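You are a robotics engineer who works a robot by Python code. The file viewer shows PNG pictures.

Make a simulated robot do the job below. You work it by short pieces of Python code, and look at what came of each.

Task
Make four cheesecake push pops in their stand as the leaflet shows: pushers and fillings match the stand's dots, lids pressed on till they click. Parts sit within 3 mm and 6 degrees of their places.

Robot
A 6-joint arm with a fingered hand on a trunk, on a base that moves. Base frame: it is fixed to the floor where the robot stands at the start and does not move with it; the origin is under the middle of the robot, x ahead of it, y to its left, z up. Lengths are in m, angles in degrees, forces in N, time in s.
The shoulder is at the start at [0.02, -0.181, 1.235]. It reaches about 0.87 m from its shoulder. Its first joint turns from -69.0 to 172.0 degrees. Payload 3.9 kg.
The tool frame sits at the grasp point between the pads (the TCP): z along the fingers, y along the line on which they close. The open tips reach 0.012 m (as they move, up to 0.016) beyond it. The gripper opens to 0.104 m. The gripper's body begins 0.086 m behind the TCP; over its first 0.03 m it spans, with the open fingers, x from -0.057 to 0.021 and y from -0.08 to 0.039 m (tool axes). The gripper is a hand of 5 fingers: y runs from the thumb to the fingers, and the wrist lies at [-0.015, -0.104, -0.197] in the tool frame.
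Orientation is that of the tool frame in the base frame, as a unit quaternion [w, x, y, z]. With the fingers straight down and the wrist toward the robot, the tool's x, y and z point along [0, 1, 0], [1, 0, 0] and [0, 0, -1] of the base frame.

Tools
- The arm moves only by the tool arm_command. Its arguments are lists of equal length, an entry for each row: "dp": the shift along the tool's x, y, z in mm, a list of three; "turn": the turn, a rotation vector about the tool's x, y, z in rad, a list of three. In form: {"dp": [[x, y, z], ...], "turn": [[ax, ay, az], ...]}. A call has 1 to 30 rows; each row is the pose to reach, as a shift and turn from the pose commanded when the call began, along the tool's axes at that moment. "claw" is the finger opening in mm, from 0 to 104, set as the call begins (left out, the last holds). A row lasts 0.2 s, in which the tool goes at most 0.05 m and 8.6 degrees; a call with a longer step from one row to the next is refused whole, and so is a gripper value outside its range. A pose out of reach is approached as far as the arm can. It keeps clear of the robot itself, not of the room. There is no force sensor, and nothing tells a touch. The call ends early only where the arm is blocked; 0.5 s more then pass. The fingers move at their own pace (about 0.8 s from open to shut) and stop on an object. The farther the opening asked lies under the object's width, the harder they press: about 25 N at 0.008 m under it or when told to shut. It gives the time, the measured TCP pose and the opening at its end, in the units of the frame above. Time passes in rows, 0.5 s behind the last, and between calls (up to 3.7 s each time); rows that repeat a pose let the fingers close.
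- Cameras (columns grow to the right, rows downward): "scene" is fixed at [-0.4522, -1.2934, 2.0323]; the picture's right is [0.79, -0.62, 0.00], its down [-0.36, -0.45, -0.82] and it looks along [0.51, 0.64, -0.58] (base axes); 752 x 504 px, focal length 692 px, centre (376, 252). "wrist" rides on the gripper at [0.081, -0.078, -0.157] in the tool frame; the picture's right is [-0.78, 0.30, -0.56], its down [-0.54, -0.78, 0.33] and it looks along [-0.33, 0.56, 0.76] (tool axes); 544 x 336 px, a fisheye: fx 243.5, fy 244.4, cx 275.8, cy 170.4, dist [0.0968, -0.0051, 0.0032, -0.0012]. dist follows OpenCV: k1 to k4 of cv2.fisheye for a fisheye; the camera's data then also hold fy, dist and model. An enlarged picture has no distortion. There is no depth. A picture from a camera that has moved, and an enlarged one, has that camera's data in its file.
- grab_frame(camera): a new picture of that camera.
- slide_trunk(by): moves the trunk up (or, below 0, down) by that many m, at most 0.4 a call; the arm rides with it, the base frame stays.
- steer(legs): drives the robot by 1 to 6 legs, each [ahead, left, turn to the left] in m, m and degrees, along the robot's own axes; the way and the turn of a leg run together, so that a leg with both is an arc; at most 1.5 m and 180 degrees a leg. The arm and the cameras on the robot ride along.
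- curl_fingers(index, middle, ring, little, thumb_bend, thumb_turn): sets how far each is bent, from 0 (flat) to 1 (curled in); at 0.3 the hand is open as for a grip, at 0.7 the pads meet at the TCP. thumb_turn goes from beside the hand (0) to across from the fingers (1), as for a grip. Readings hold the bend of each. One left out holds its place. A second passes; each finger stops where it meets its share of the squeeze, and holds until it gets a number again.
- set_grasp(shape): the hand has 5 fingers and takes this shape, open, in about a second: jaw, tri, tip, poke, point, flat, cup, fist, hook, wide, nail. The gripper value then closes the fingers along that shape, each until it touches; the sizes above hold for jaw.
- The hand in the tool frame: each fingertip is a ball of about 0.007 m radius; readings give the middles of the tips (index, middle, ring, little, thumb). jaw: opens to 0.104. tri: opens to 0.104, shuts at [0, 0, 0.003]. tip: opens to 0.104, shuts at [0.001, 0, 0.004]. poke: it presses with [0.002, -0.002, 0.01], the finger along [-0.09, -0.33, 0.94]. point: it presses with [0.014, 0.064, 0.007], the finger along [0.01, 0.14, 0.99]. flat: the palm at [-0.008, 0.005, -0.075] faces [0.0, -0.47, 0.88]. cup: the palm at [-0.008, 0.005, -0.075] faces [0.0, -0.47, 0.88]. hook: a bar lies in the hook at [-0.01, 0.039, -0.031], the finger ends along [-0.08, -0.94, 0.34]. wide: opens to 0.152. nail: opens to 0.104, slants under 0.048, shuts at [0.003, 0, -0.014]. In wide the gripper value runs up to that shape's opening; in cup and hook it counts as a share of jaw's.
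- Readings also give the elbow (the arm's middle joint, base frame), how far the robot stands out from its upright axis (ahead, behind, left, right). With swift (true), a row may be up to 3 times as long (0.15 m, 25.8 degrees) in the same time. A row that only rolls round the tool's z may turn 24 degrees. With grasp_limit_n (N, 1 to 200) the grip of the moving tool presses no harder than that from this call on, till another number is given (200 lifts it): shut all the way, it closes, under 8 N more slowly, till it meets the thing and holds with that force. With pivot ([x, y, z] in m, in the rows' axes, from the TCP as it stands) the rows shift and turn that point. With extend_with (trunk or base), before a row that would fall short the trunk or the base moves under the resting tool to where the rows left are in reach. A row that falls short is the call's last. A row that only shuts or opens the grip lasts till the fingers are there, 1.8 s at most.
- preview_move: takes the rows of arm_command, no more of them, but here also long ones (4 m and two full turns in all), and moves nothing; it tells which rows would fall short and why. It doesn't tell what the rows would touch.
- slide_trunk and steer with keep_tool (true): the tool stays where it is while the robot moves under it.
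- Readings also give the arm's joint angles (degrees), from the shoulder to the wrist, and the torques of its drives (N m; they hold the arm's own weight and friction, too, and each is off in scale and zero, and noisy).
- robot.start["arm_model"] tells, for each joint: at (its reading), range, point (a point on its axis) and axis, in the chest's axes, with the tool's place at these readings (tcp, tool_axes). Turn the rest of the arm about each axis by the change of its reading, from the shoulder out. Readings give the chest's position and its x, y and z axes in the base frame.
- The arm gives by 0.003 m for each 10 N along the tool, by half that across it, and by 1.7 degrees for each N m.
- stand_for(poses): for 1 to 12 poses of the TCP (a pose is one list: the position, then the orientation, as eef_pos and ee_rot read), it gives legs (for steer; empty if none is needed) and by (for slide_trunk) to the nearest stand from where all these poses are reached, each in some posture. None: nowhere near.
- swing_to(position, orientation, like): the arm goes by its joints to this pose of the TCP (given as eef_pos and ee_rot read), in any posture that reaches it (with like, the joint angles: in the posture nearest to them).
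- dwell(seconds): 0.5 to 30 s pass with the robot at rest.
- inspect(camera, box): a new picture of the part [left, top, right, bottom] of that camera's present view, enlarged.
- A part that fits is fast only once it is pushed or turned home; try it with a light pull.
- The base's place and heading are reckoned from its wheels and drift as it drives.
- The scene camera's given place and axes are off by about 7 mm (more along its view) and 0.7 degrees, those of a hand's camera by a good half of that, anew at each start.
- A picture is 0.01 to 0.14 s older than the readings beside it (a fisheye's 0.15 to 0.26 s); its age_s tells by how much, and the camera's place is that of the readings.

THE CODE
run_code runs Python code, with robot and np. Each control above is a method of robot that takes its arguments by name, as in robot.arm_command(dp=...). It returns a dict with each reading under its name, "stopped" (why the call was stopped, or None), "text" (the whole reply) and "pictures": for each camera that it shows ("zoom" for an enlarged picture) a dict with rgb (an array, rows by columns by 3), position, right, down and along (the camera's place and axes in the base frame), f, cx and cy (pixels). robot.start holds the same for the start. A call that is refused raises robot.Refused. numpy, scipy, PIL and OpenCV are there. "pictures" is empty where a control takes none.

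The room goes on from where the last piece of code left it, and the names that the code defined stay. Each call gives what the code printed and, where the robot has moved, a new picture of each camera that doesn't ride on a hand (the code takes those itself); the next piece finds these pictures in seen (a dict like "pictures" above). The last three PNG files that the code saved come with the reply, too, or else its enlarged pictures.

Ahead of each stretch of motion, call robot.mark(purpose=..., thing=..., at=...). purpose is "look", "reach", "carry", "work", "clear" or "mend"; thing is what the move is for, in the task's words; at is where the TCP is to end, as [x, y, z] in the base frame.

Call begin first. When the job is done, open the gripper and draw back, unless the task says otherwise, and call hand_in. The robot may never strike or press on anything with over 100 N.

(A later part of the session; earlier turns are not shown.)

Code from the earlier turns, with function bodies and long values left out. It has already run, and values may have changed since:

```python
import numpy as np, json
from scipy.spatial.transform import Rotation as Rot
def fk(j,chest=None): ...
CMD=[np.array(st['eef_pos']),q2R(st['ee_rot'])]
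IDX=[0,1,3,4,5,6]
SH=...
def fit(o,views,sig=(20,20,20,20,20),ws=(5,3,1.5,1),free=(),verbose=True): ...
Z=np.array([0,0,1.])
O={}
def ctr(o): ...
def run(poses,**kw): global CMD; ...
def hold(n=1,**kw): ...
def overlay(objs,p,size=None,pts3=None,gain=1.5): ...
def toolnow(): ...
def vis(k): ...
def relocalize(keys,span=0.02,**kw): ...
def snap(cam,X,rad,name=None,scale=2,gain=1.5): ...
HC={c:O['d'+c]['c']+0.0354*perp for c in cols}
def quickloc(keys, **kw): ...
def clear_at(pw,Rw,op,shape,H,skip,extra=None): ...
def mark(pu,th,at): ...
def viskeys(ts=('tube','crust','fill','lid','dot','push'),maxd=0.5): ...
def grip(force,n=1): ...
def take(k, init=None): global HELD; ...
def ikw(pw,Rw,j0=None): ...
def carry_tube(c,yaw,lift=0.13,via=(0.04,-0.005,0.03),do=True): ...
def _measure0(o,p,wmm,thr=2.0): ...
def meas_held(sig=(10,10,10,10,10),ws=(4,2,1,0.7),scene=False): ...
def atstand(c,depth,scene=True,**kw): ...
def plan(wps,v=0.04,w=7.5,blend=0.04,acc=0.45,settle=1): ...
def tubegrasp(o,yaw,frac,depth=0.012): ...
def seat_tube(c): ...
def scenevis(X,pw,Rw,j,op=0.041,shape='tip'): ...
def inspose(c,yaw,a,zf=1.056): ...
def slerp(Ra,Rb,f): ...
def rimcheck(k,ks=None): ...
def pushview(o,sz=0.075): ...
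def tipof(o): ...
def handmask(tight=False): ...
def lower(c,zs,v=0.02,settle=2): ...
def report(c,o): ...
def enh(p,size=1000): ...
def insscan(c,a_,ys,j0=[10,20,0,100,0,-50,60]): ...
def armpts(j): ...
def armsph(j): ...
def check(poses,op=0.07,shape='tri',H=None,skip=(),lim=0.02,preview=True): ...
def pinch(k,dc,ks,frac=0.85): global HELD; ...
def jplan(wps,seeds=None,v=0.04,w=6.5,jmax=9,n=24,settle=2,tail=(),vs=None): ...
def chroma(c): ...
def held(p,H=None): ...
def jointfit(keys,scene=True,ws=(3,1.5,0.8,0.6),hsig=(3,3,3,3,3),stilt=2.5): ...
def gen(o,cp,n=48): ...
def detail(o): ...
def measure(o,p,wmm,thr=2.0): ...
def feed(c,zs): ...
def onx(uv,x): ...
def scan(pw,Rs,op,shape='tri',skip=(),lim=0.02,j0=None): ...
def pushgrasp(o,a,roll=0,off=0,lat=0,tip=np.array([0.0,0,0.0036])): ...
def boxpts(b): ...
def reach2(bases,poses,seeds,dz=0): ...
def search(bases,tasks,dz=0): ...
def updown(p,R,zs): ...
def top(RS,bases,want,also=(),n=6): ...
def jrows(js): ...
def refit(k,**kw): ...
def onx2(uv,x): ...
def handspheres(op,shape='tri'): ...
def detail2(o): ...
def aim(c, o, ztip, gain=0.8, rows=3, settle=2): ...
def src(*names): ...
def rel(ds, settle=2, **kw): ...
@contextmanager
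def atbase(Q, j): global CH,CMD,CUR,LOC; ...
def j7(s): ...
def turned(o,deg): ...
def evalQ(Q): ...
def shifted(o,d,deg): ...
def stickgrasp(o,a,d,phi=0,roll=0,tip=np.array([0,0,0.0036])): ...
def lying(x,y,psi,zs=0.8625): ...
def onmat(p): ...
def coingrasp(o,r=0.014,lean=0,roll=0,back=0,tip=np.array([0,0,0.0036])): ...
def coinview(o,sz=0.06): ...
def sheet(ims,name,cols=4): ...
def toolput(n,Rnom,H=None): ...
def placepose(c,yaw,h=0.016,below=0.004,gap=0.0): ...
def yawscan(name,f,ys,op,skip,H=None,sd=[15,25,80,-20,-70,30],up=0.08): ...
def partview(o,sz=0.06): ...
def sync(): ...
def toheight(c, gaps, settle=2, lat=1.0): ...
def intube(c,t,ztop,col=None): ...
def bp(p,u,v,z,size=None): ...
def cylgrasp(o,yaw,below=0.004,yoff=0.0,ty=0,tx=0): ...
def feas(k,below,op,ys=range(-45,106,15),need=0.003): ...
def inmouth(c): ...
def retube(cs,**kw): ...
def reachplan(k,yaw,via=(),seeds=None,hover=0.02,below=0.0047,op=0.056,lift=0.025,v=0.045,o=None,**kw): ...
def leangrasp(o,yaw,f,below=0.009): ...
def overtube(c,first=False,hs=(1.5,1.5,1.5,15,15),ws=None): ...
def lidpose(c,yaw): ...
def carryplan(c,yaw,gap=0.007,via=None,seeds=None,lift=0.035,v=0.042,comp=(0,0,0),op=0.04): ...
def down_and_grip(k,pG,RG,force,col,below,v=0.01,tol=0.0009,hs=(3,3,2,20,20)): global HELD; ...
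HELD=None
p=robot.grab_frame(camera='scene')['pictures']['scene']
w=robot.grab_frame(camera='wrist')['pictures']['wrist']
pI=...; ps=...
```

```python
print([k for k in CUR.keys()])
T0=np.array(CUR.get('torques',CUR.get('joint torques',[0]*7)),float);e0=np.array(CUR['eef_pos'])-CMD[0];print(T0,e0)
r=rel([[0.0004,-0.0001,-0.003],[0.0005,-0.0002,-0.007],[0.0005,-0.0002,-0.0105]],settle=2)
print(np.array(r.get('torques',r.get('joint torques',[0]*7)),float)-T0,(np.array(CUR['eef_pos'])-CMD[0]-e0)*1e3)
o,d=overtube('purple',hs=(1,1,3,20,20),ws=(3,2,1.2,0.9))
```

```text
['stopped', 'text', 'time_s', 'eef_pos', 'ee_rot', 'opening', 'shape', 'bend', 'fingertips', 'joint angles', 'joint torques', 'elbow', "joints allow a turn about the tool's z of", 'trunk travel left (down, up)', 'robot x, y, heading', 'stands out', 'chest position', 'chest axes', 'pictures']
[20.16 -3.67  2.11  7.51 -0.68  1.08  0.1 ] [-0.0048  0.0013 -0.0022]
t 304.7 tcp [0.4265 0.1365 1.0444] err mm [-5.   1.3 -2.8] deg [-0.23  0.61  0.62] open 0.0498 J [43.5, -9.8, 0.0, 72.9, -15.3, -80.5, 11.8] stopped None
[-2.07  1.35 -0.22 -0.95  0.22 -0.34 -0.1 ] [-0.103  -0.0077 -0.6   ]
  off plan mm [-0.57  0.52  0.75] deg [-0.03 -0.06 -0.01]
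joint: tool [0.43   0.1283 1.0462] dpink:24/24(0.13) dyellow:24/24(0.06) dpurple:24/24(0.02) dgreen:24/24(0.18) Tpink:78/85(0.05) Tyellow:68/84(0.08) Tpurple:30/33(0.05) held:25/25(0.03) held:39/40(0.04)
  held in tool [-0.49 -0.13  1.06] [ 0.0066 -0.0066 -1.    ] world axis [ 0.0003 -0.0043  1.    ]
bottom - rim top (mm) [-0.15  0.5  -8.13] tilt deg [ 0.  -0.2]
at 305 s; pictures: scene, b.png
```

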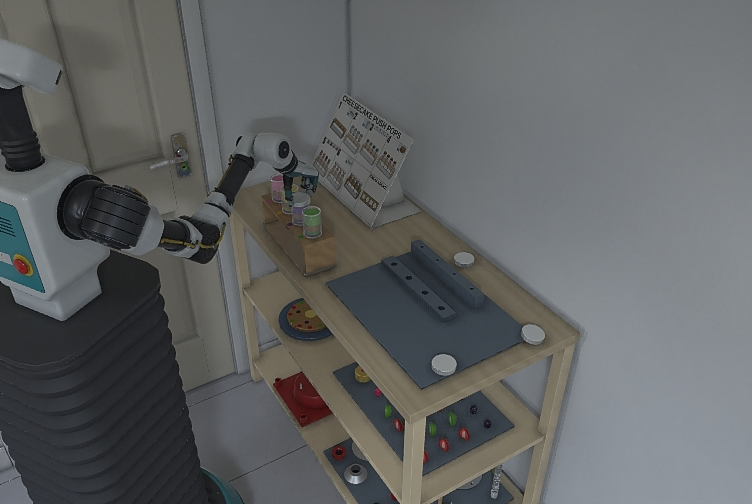

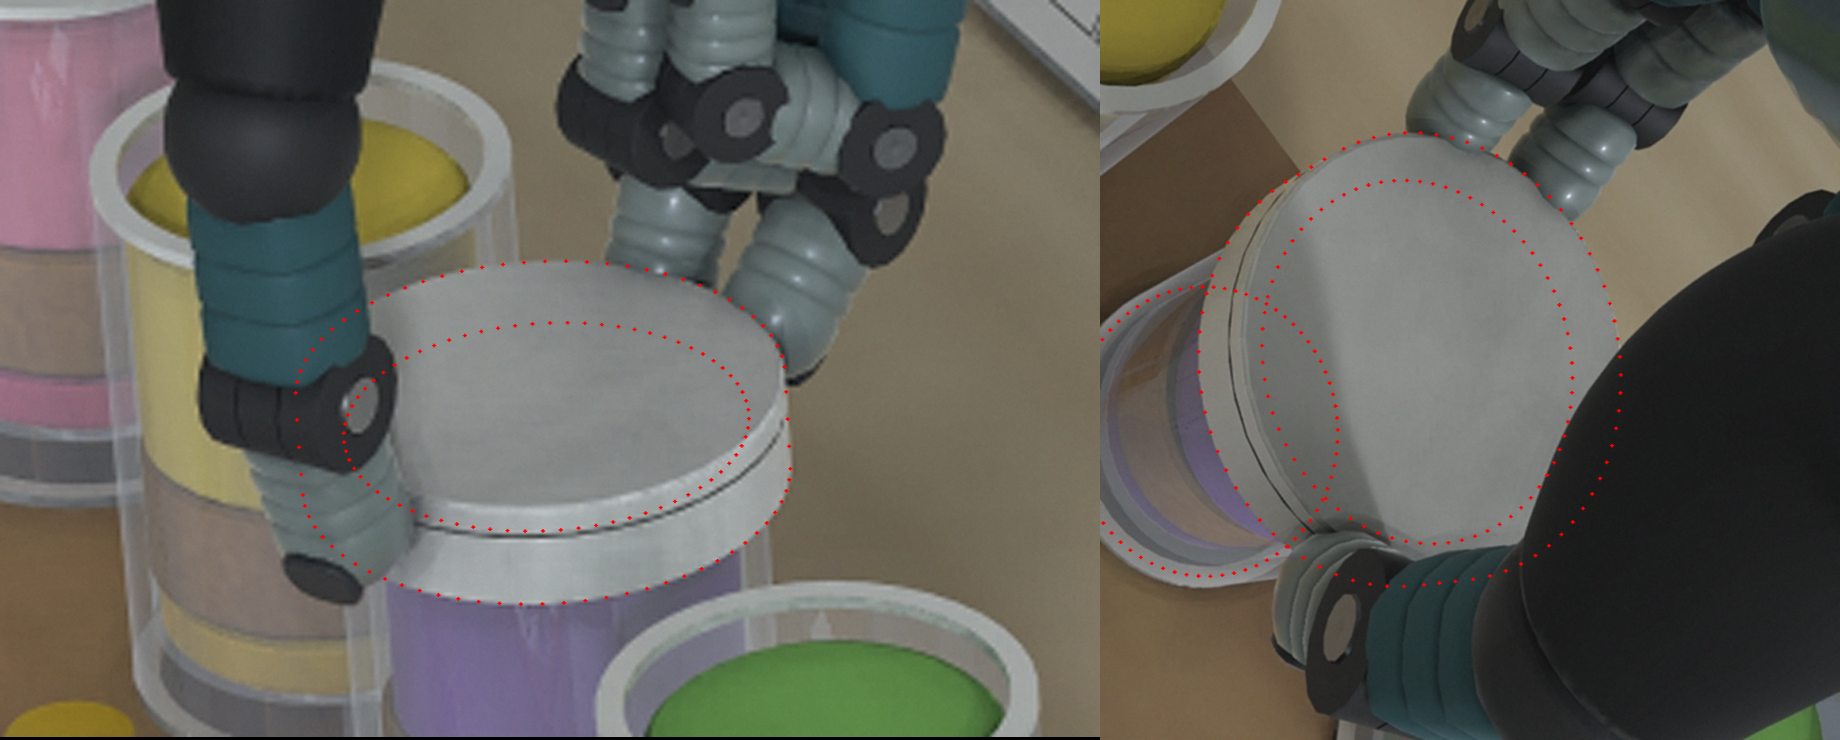

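```python
def lidstate(c,hs=(1,1,3,20,20)):
    ks=[k for k in viskeys(maxd=0.42) if k!='T'+c]
    o,V=jointfit(ks,hsig=hs,ws=(3,2,1.2,0.9));tc_=O['T'+c]['c']
    print('lid top - rim top (mm)',np.round((o['c']-tc_-[0,0,0.001])*1e3,2),'tilt',np.round(np.degrees(o['a'][:2]),1))
    X=tc_+[0,0,-0.028];ps_=snap('scene',X,0.075);pw=snap('wrist',X,0.075)
    sheet([overlay([o,O['T'+c]],ps_,1100),overlay([o,O['T'+c]],pw,740)],'b.png',2);return o
def jac(j):
    p0,R0=fk(j);J=[]
    for i in range(7):
        q=np.array(j,float);q[i]+=0.01;p,R=fk(q);J.append(np.r_[(p-p0),Rot.from_matrix(R@R0.T).as_rotvec()]/np.radians(0.01))
    return np.array(J).T
def force(T0):
    J=jac(np.array(CUR['joint angles'],float));dT=np.array(CUR['joint torques'])-T0
    F=np.linalg.lstsq(J[:3].T,dT,rcond=None)[0];return np.round(F,1)
T1=np.array(CUR['joint torques'],float);e1=np.array(CUR['eef_pos'])-CMD[0]
mark('work','lid',toolnow()[0]-[0,0,0.002])
r=rel([[0,0,-0.002],[0,0,-0.004],[0,0,-0.006]],settle=2,claw=0,grasp_limit_n=25)
print('F',force(T1),'lag mm',(np.array(CUR['eef_pos'])-CMD[0]-e1)*1e3,'tips',np.round(np.array(r['fingertips'])[[0,1,4]]*1000,1).tolist())
o=lidstate('purple')
```

```text
t 305.8 tcp [0.4272 0.1352 1.043 ] err mm [-4.3  0.   1.8] deg [-0.28  0.36  0.69] open 0.0449 J [43.4, -9.8, 0.0, 72.3, -15.3, -79.8, 11.9] stopped None
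Traceback (most recent call last):
  File "code210", line 18, in <module>
    print('F',force(T1),'lag mm',(np.array(CUR['eef_pos'])-CMD[0]-e1)*1e3,'tips',np.round(np.array(r['fingertips'])[[0,1,4]]*1000,1).tolist())
              ~~~~~^^^^
  File "code210", line 13, in force
    J=jac(np.array(CUR['joint angles'],float));dT=np.array(CUR['joint torques'])-T0
  File "code210", line 8, in jac
    p0,R0=fk(j);J=[]
    ^^^^^
ValueError: too many values to unpack (expected 2)
at 306 s; pictures: scene
```

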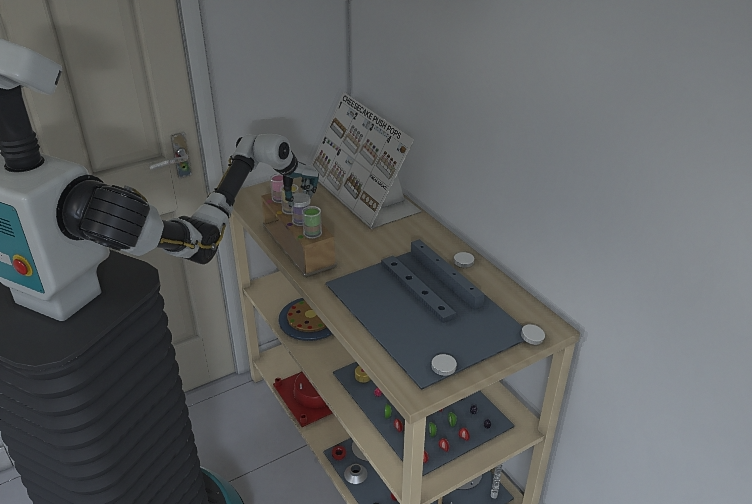

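```python
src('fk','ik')
print('lag mm',(np.array(CUR['eef_pos'])-CMD[0]-e1)*1e3,'tips',np.round(np.array(CUR['fingertips'])[[0,1,4]]*1000,1).tolist(),np.array(CUR['joint torques'])-T1)
o=lidstate('purple')
```

```text
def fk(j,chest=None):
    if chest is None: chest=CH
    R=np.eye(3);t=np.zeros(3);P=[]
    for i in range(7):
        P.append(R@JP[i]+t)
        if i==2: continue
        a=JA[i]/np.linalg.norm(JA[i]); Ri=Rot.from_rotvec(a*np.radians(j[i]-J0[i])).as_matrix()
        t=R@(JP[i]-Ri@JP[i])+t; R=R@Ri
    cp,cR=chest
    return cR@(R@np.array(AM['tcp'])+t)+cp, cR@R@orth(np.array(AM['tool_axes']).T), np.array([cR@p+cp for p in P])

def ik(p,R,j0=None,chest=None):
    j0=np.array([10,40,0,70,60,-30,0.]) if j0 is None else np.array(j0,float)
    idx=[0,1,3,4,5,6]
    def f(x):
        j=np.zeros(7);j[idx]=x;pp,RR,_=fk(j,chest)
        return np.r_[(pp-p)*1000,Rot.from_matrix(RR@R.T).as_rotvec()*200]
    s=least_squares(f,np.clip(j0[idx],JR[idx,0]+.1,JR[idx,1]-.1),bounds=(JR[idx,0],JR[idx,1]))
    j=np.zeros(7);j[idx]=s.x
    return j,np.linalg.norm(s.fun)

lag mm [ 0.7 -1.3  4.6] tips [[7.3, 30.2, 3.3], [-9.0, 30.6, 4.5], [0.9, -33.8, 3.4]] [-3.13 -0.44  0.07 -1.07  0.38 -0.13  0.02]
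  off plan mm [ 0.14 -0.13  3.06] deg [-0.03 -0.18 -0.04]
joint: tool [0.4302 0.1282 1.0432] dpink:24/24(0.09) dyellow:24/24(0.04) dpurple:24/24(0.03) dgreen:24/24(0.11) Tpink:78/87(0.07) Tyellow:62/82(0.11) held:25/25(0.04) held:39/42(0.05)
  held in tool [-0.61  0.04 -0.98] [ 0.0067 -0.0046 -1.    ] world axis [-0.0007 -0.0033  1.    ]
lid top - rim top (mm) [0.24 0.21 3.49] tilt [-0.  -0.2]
at 306 s; pictures: b.png
```

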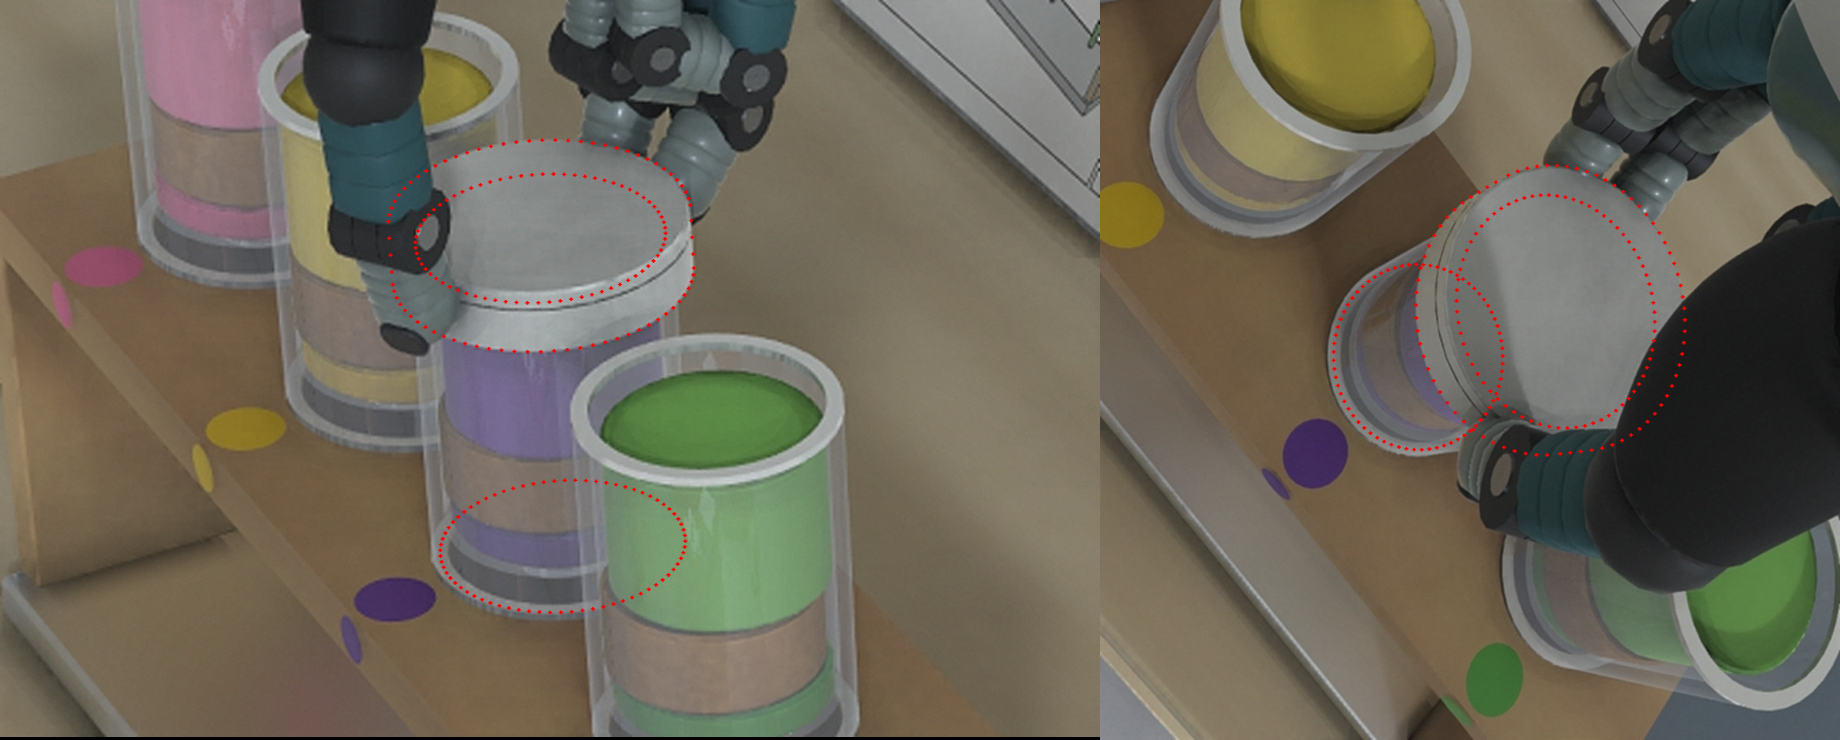

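```python
def jacF(j):
    p0,R0=fk(j)[:2];J=[]
    for i in range(7):
        q=np.array(j,float);q[i]+=0.01;p,R=fk(q)[:2];J.append((p-p0)/np.radians(0.01))
    return np.array(J)
def estF(T0):
    J=jacF(np.array(CUR['joint angles'],float));dT=np.array(CUR['joint torques'])-T0
    return np.round(-np.linalg.lstsq(J[IDX],dT[IDX],rcond=None)[0],1)
print('F on hand now',estF(T1))
r=rel([[0,0,-0.002],[0,0,-0.004],[0,0,-0.006]],settle=2)
print('F on hand',estF(T1),'lag mm',(np.array(CUR['eef_pos'])-CMD[0]-e1)*1e3,'tips',np.round(np.array(r['fingertips'])[[0,1,4]]*1000,1).tolist())
o=lidstate('purple')
```

```text
F on hand now [ 0.7 -0.4  4.1]
t 306.9 tcp [0.4257 0.1349 1.0408] err mm [-5.8 -0.3  5.6] deg [-0.05 -0.1   0.62] open 0.0452 J [43.3, -9.8, 0.0, 72.1, -15.4, -79.1, 12.1] stopped None
F on hand [-0.2 -1.5 11.4] lag mm [-0.8 -1.6  8.4] tips [[7.3, 30.6, 4.5], [-8.6, 31.0, 2.6], [1.0, -33.6, 3.2]]
  off plan mm [0.19 0.19 4.97] deg [ 0.18 -0.38 -0.05]
joint: tool [0.4303 0.1284 1.0422] dpink:24/24(0.07) dyellow:24/24(0.05) dpurple:24/24(0.02) dgreen:24/24(0.14) Tpink:77/86(0.05) Tyellow:67/86(0.10) held:23/24(0.05) held:42/43(0.04)
  held in tool [-0.73 -0.21 -2.01] [ 0.0077  0.003  -1.    ] world axis [-0.0003 -0.0034  1.    ]
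lid top - rim top (mm) [0.19 0.2  3.52] tilt [-0.  -0.2]
at 307 s; pictures: scene, b.png
```

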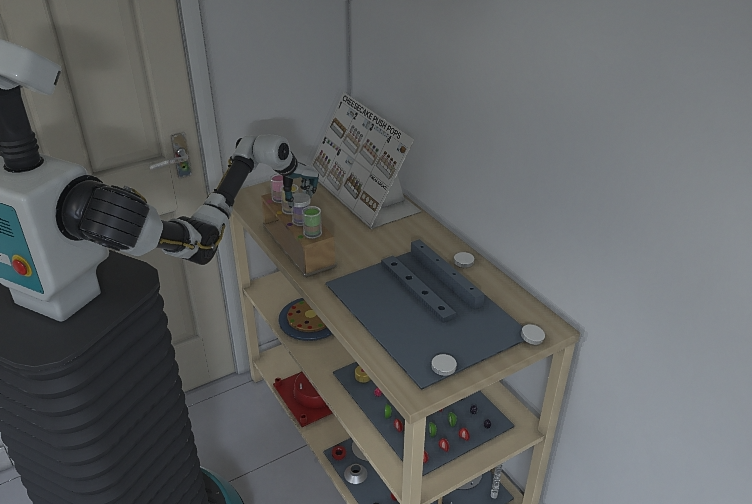

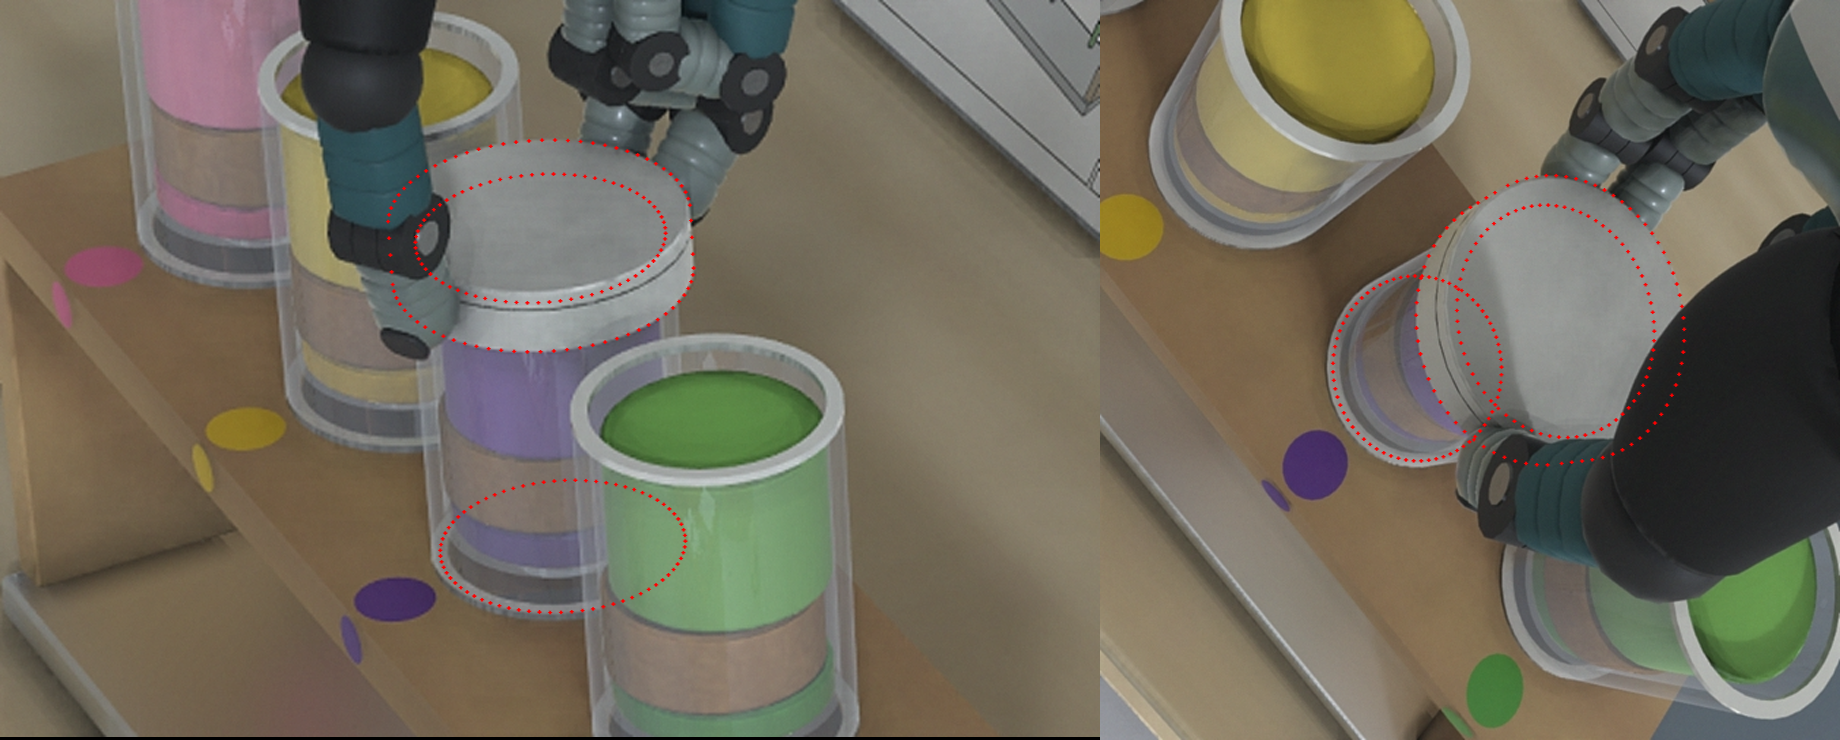

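```python
print(np.array(CUR['joint torques'])-T1)
Xb=O['Tpurple']['c']+[0,0,-0.045];pb0=snap('scene',Xb,0.05)
r=rel([[0,0,0.005],[0,0,0.010],[0,0,0.0125],[0,0,0.0145]],settle=2)
print('F on hand',estF(T1),'lag mm',(np.array(CUR['eef_pos'])-CMD[0]-e1)*1e3,'tips',np.round(np.array(r['fingertips'])[[0,1,4]]*1000,1).tolist())
o=lidstate('purple');pb1=snap('scene',Xb,0.05)
sheet([overlay([O['Tpurple']],pb0,900),overlay([O['Tpurple']],pb1,900)],'c.png',2)
```

```text
[-7.15 -0.71  0.2  -4.16  0.97 -0.9  -0.03]
t 309.0 tcp [0.426  0.1369 1.0454] err mm [-5.5  1.7 -4.3] deg [-0.23  0.61  0.78] open 0.0444 J [43.7, -9.9, 0.0, 72.9, -15.3, -80.8, 11.8] stopped None
F on hand [-0.1 -0.2 -4.2] lag mm [-0.5  0.4 -1.5] tips [[8.0, 31.0, 4.4], [-8.8, 32.3, 3.9], [-0.4, -32.3, 2.6]]
  off plan mm [-0.05  0.61 -9.91] deg [-0.2   0.58  0.08]
joint: tool [0.4303 0.129  1.0468] dpink:24/24(0.08) dyellow:24/24(0.04) dpurple:24/24(0.02) dgreen:24/24(0.13) Tpink:78/86(0.05) Tyellow:65/82(0.09) held:24/24(0.12) held:32/40(0.11)
  held in tool [-1.07  0.06 -1.39] [-0.0113  0.0023 -0.9999] world axis [ 0.0148 -0.0183  0.9997]
lid top - rim top (mm) [0.57 0.57 7.49] tilt [ 0.9 -1.1]
at 309 s; pictures: scene, b.png, c.png
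```

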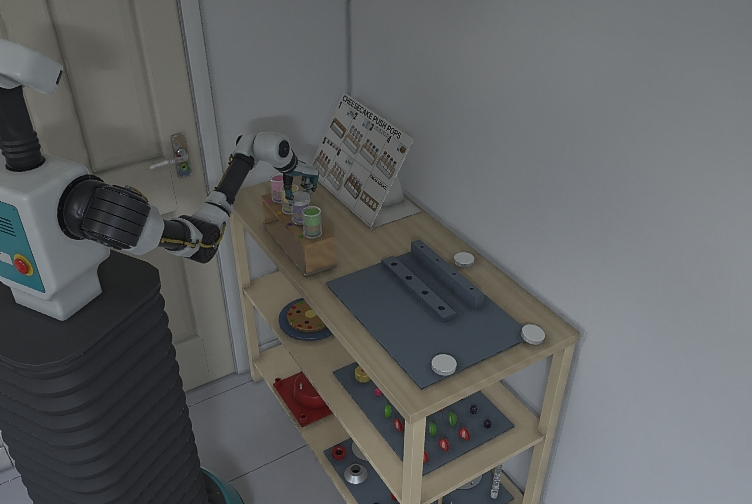

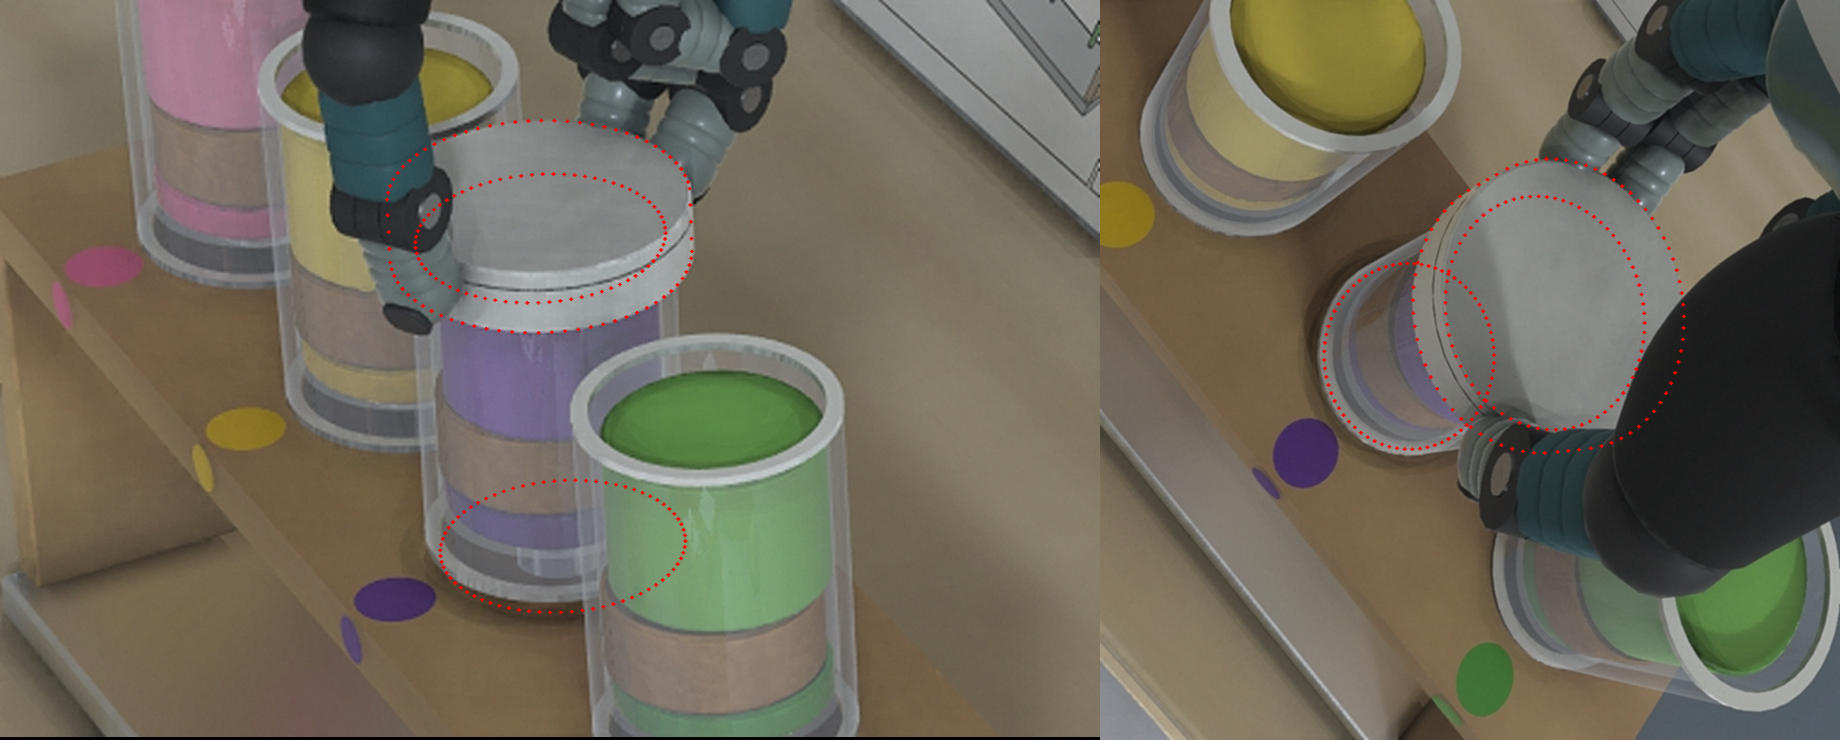

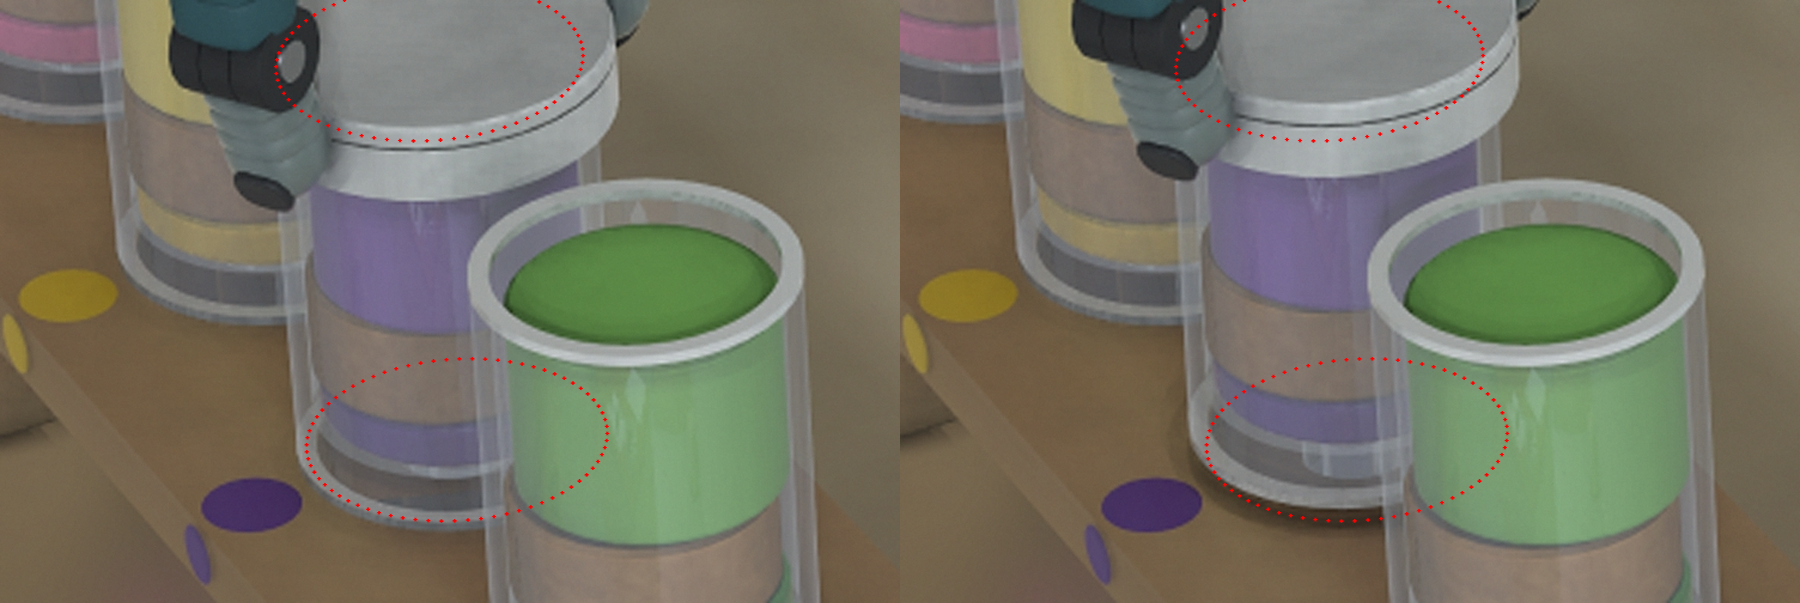

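```python
def liftedtube(c,o):
    T=dict(O['T'+c]);T['a']=o['a'].copy();T['c']=o['c']-o['a']*0.0045
    X=T['c']-T['a']*0.07;vs=[snap('wrist',X,0.04),snap('scene',X,0.04)]
    T2=fit(T,vs,sig=(0.3,0.3,0.3,15,15),ws=(2,1,0.6));b=T2['c']-T2['a']*SH['tube']['h']
    print('foot off hole mm',np.round((b-HC[c])*1e3,2),'(rest z %.2f)'%((O['T'+c]['c'][2]-SH['tube']['h']-HC[c][2])*1e3),'tilt',np.round(np.degrees(T2['a'][:2]),1))
    sheet([overlay([T2],vs[1],900),overlay([T2],vs[0],700)],'c.png',2);return T2,b
T2,b=liftedtube('purple',o)
```

```text
Tpurple [0.4305 0.1282 1.0436] axis [ 0.013 -0.003  1.   ] inl ['40/96 0.03', '28/96 0.11'] {}
foot off hole mm [-0.24  1.13  4.72] (rest z 0.82) tilt [ 0.7 -0.1]
at 309 s; pictures: c.png
```

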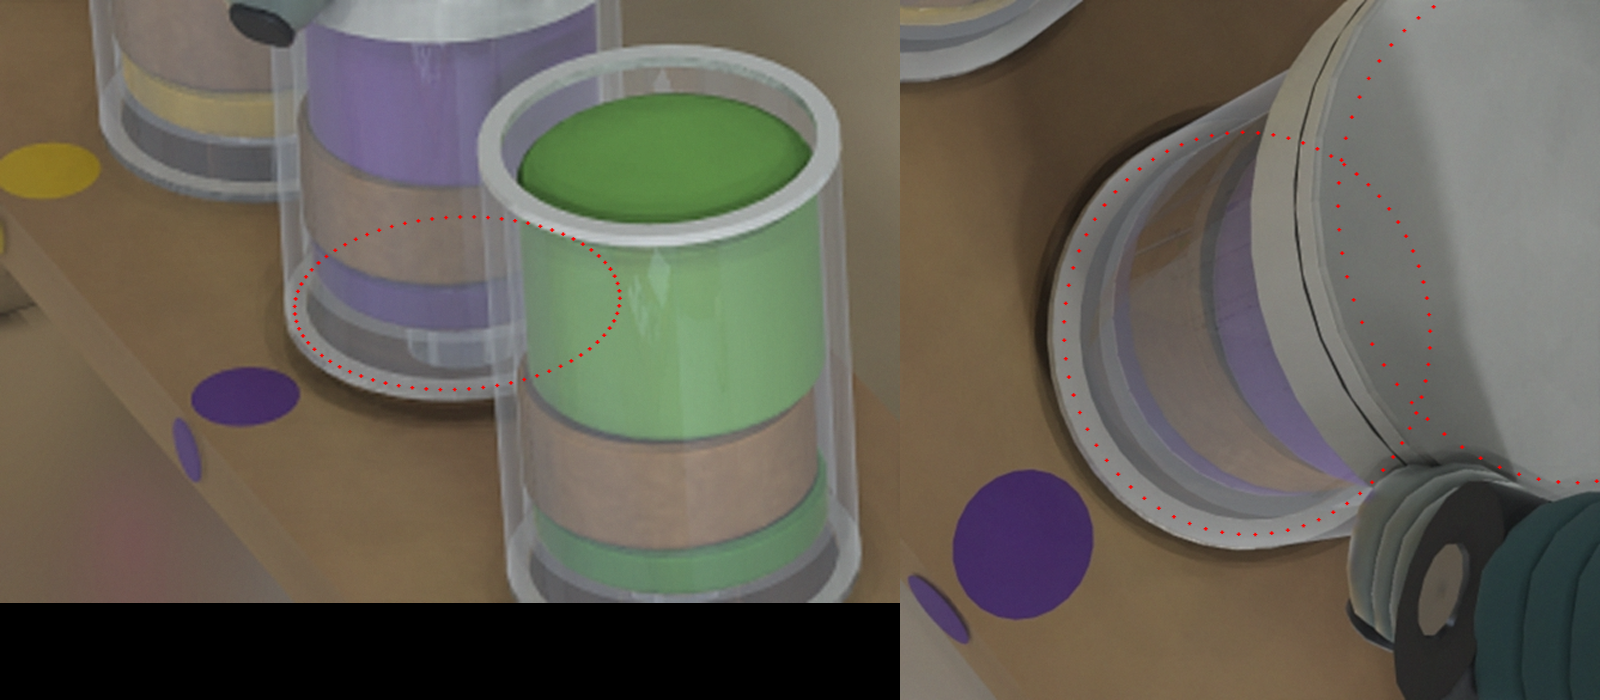

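```python
r=rel([[0.0001,-0.0007,-0.003],[0.0001,-0.0009,-0.006]],settle=1)
mark('clear','lid',toolnow()[0]);r=hold(2,claw=70)
def seated(c):
    global HELD
    HELD=None;sync();quickloc([k for k in viskeys(maxd=0.42) if k!='T'+c and k!='L'+c])
    tc_=O['T'+c]['c'];L=O.get('L'+c) or dict(n='L'+c,t='lid',c=tc_+[0,0,0.0045],a=Z.copy())
    vs=[snap('wrist',ctr(L),0.045),snap('scene',ctr(L),0.045)];L=fit(L,vs,sig=(2,2,2,20,20),ws=(3,2,1.2,0.8));O['L'+c]=L
    print('lid top - rim top',np.round((L['c']-tc_-[0,0,0.001])*1e3,2),'off hole',np.round((L['c']-HC[c])[:2]*1e3,1),'tilt',np.round(np.degrees(L['a'][:2]),1))
    X=tc_+[0,0,-0.028];sheet([overlay([L,O['T'+c]],snap('scene',X,0.075),1100),overlay([L,O['T'+c]],snap('wrist',X,0.075),740)],'b.png',2);return L
L=seated('purple')
```

```text
t 309.7 tcp [0.4266 0.1362 1.0416] err mm [-5.   1.9 -2.1] deg [-0.21  0.45  0.62] open 0.0447 J [43.3, -9.7, 0.0, 72.7, -15.1, -80.1, 11.8] stopped None
t 311.3 tcp [0.4272 0.1364 1.0405] err mm [-4.4  2.1 -3.2] deg [-0.39  0.59  0.62] open 0.0693 J [43.3, -9.7, 0.0, 72.5, -15.2, -80.0, 11.9] stopped None
loc shift mm [ 1.1 -1.9  0.2] mrad [ 0.2  0.  -0.8] tool [0.4306 0.1276 1.0414] dpink:24/24 dyellow:24/24 dpurple:24/24 dgreen:24/24 Tpink:76/86 Tyellow:64/77 Tgreen:38/39
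  off plan mm [ 0.16 -0.53  0.54] deg [-0.02 -0.03 -0.03]
Lpurple [0.4299 0.1271 1.0443] axis [-0.003 -0.003  1.   ] inl ['36/54 0.04', '42/54 0.04'] {}
lid top - rim top [-0.26 -0.33  3.54] off hole [ 0.1 -0.2] tilt [-0.2 -0.2]
at 311 s; pictures: scene, b.png
```

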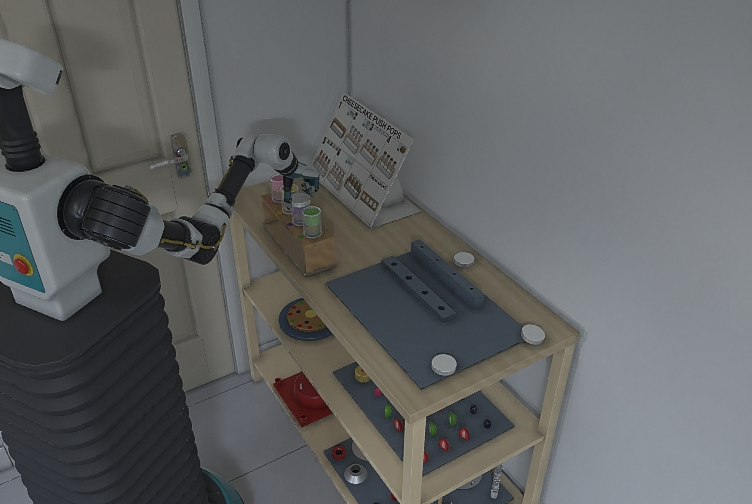

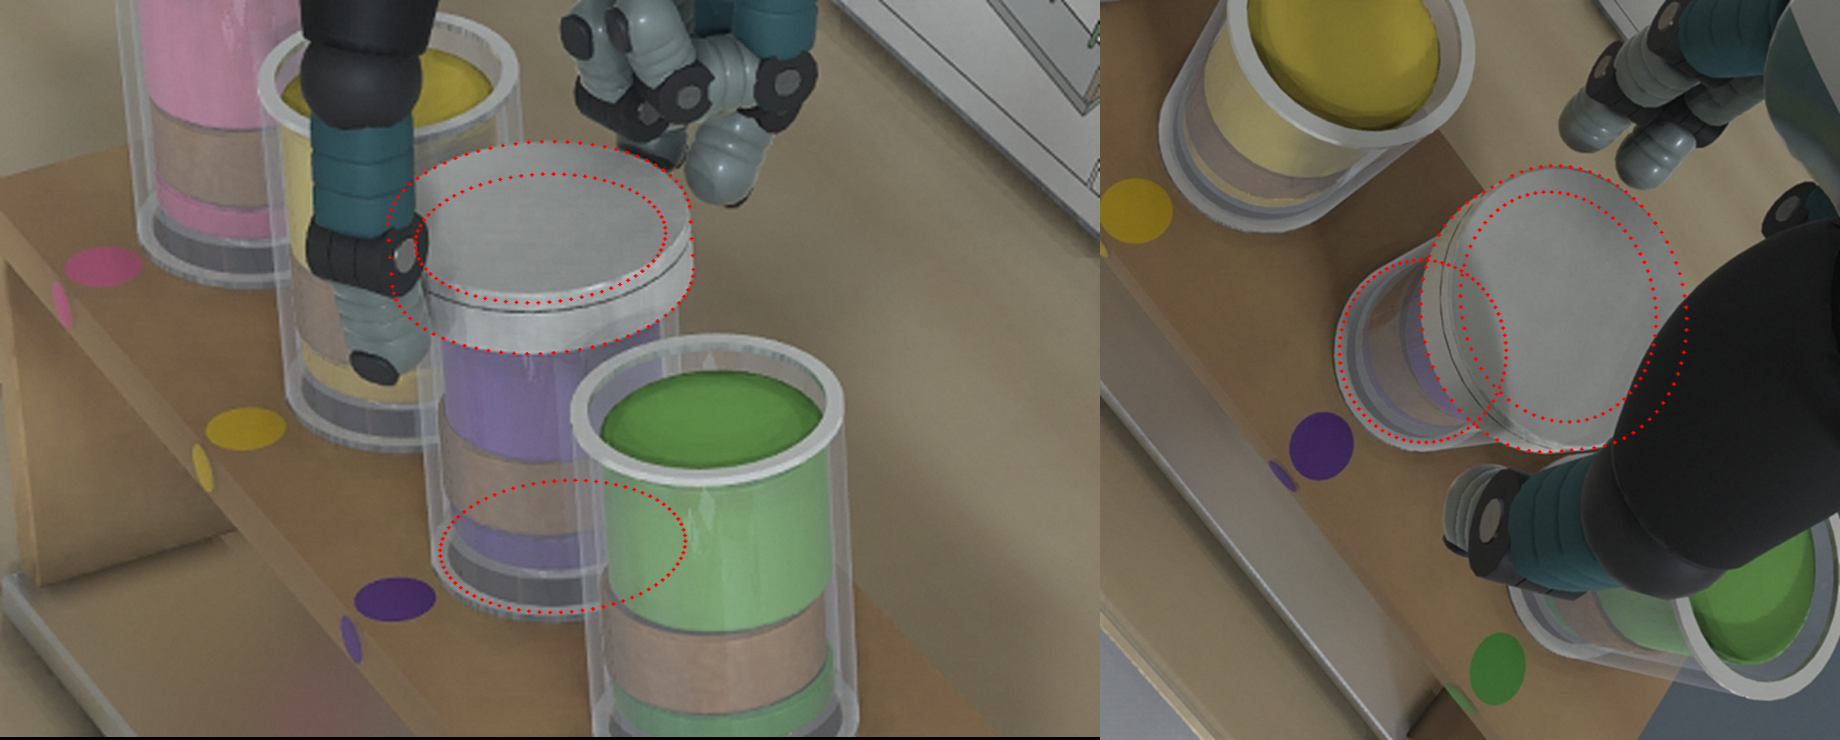

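```python
O['Tpurple']['c'][:2]=L['c'][:2]*0.7+O['Tpurple']['c'][:2]*0.3
for yaw in(-30,-15,0):
    print(yaw);ps,pG,RG=reachplan('lD',yaw,via=[([0.46,0.0,1.085],0.3),([0.475,-0.24,1.01],0.8)],below=0.004,op=0.07,lift=0.03,hover=0.018)
```

```text
-30
rows 21 ik err 0.0 margin 13 max step [5. 5. 4. 5. 5. 4.] end [  7.  52.  60.  28. -48.  43.]
  near: {'lD': '12mm thumb r18', 'Tyellow': '24mm index r0', 'Tpurple': '9mm thumb r0', 'Tgreen': '30mm thumb r2', 'Lpurple': '5mm thumb r0'}
   every row is in reach
-15
rows 21 ik err 0.0 margin 13 max step [4. 6. 4. 5. 6. 3.] end [  6.  55.  60.  44. -42.  22.]
  near: {'lD': '12mm thumb r18', 'Tyellow': '24mm index r0', 'Tpurple': '9mm thumb r0', 'Lpurple': '5mm thumb r0'}
   every row is in reach
0
rows 21 ik err 0.0 margin 13 max step [5. 6. 4. 7. 5. 4.] end [  9.  57.  55.  63. -42.  -7.]
  near: {'lD': '12mm thumb r18', 'Tyellow': '24mm index r0', 'Tpurple': '9mm thumb r0', 'Lpurple': '5mm thumb r0'}
   every row is in reach
at 311 s; pictures: scene
```

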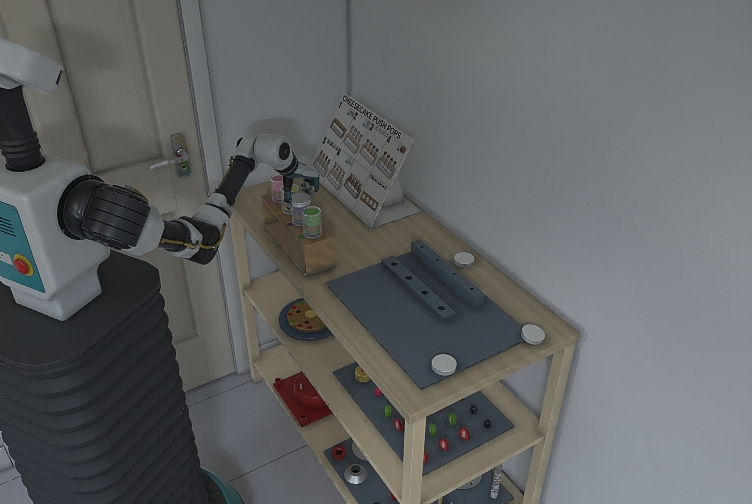

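```python
ps,pG,RG=reachplan('lD',-15,via=[([0.46,0.0,1.085],0.3),([0.475,-0.24,1.01],0.8)],below=0.004,op=0.07,lift=0.03,hover=0.018)
mark('reach','lid',pG);r=run(ps)
print([k for k in O if O[k]['t'] in('lid','dot','tube') and vis(k)])
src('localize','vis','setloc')
```

```text
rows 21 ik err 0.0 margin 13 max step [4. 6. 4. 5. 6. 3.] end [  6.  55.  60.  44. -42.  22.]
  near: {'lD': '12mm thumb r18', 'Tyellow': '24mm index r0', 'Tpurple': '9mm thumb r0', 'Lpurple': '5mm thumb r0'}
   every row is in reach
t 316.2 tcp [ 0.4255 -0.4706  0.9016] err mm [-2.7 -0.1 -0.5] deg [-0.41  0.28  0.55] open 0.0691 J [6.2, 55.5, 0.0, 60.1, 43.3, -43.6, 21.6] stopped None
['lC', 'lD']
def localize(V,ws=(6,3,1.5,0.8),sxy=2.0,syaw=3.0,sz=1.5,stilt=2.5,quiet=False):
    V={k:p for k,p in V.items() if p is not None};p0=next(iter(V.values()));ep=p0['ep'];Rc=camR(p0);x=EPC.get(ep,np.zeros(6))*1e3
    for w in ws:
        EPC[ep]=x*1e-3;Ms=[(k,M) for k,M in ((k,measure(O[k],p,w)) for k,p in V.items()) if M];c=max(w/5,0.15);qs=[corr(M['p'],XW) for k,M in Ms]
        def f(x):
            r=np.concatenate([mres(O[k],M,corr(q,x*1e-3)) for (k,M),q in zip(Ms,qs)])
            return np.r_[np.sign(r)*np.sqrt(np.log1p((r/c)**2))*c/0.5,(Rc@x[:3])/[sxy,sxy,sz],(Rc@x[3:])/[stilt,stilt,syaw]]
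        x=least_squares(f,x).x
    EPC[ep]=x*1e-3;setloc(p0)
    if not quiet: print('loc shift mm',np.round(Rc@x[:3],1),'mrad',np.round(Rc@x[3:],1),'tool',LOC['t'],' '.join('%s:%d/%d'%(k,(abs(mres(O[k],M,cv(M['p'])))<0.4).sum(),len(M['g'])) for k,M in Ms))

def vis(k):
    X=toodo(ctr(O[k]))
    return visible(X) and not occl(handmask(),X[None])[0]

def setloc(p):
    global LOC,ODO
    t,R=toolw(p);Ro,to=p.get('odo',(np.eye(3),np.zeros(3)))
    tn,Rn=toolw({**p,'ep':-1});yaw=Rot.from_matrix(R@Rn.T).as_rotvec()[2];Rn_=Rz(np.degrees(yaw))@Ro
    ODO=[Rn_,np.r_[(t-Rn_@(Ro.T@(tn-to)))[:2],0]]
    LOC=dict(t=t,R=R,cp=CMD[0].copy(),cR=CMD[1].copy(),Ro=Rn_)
at 316 s; pictures: scene
```

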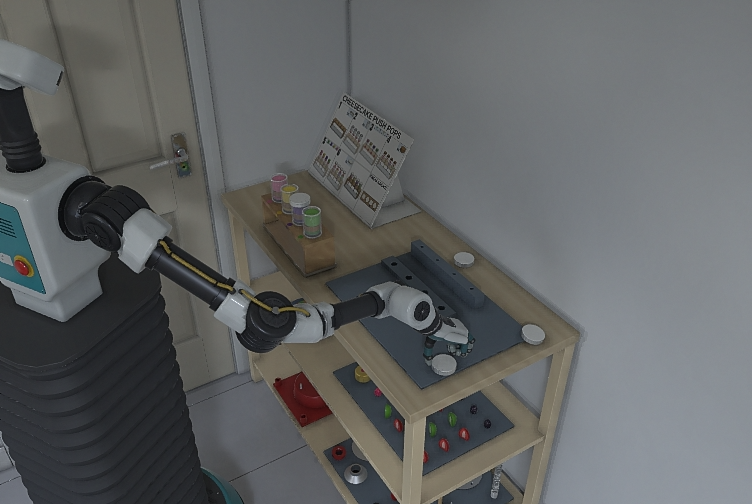

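```python
tp=toolnow()[0];V=relocalize(['lD','lC'],span=0.008);print('off plan',np.round((toolnow()[0]-tp)*1e3,1))
O['lD']=fit(O['lD'],[V['lD'],snap('scene',ctr(O['lD']),0.045)],sig=(1,1,1,10,10),ws=(2,1,0.7))
partview(O['lD'])
```

```text
coarse [0.001 0.001 0.   ]
loc shift mm [-2.9 -0.2  1.3] mrad [-0.2 -0.4 -0.4] tool [ 0.4199 -0.4785  0.9025] lD:47/47 lC:54/54
off plan [ 2.5 -1.4  2.8]
lD [ 0.4174 -0.477   0.8819] axis [-0.001 -0.001  1.   ] inl ['47/54 0.04', '51/54 0.03'] {}
tips rel. top centre (tool x, y, down) [[8.4, 44.6, -16.8], [-10.3, 45.0, -16.9], [-1.0, -41.0, -17.0]]
at 316 s; pictures: b.png
```

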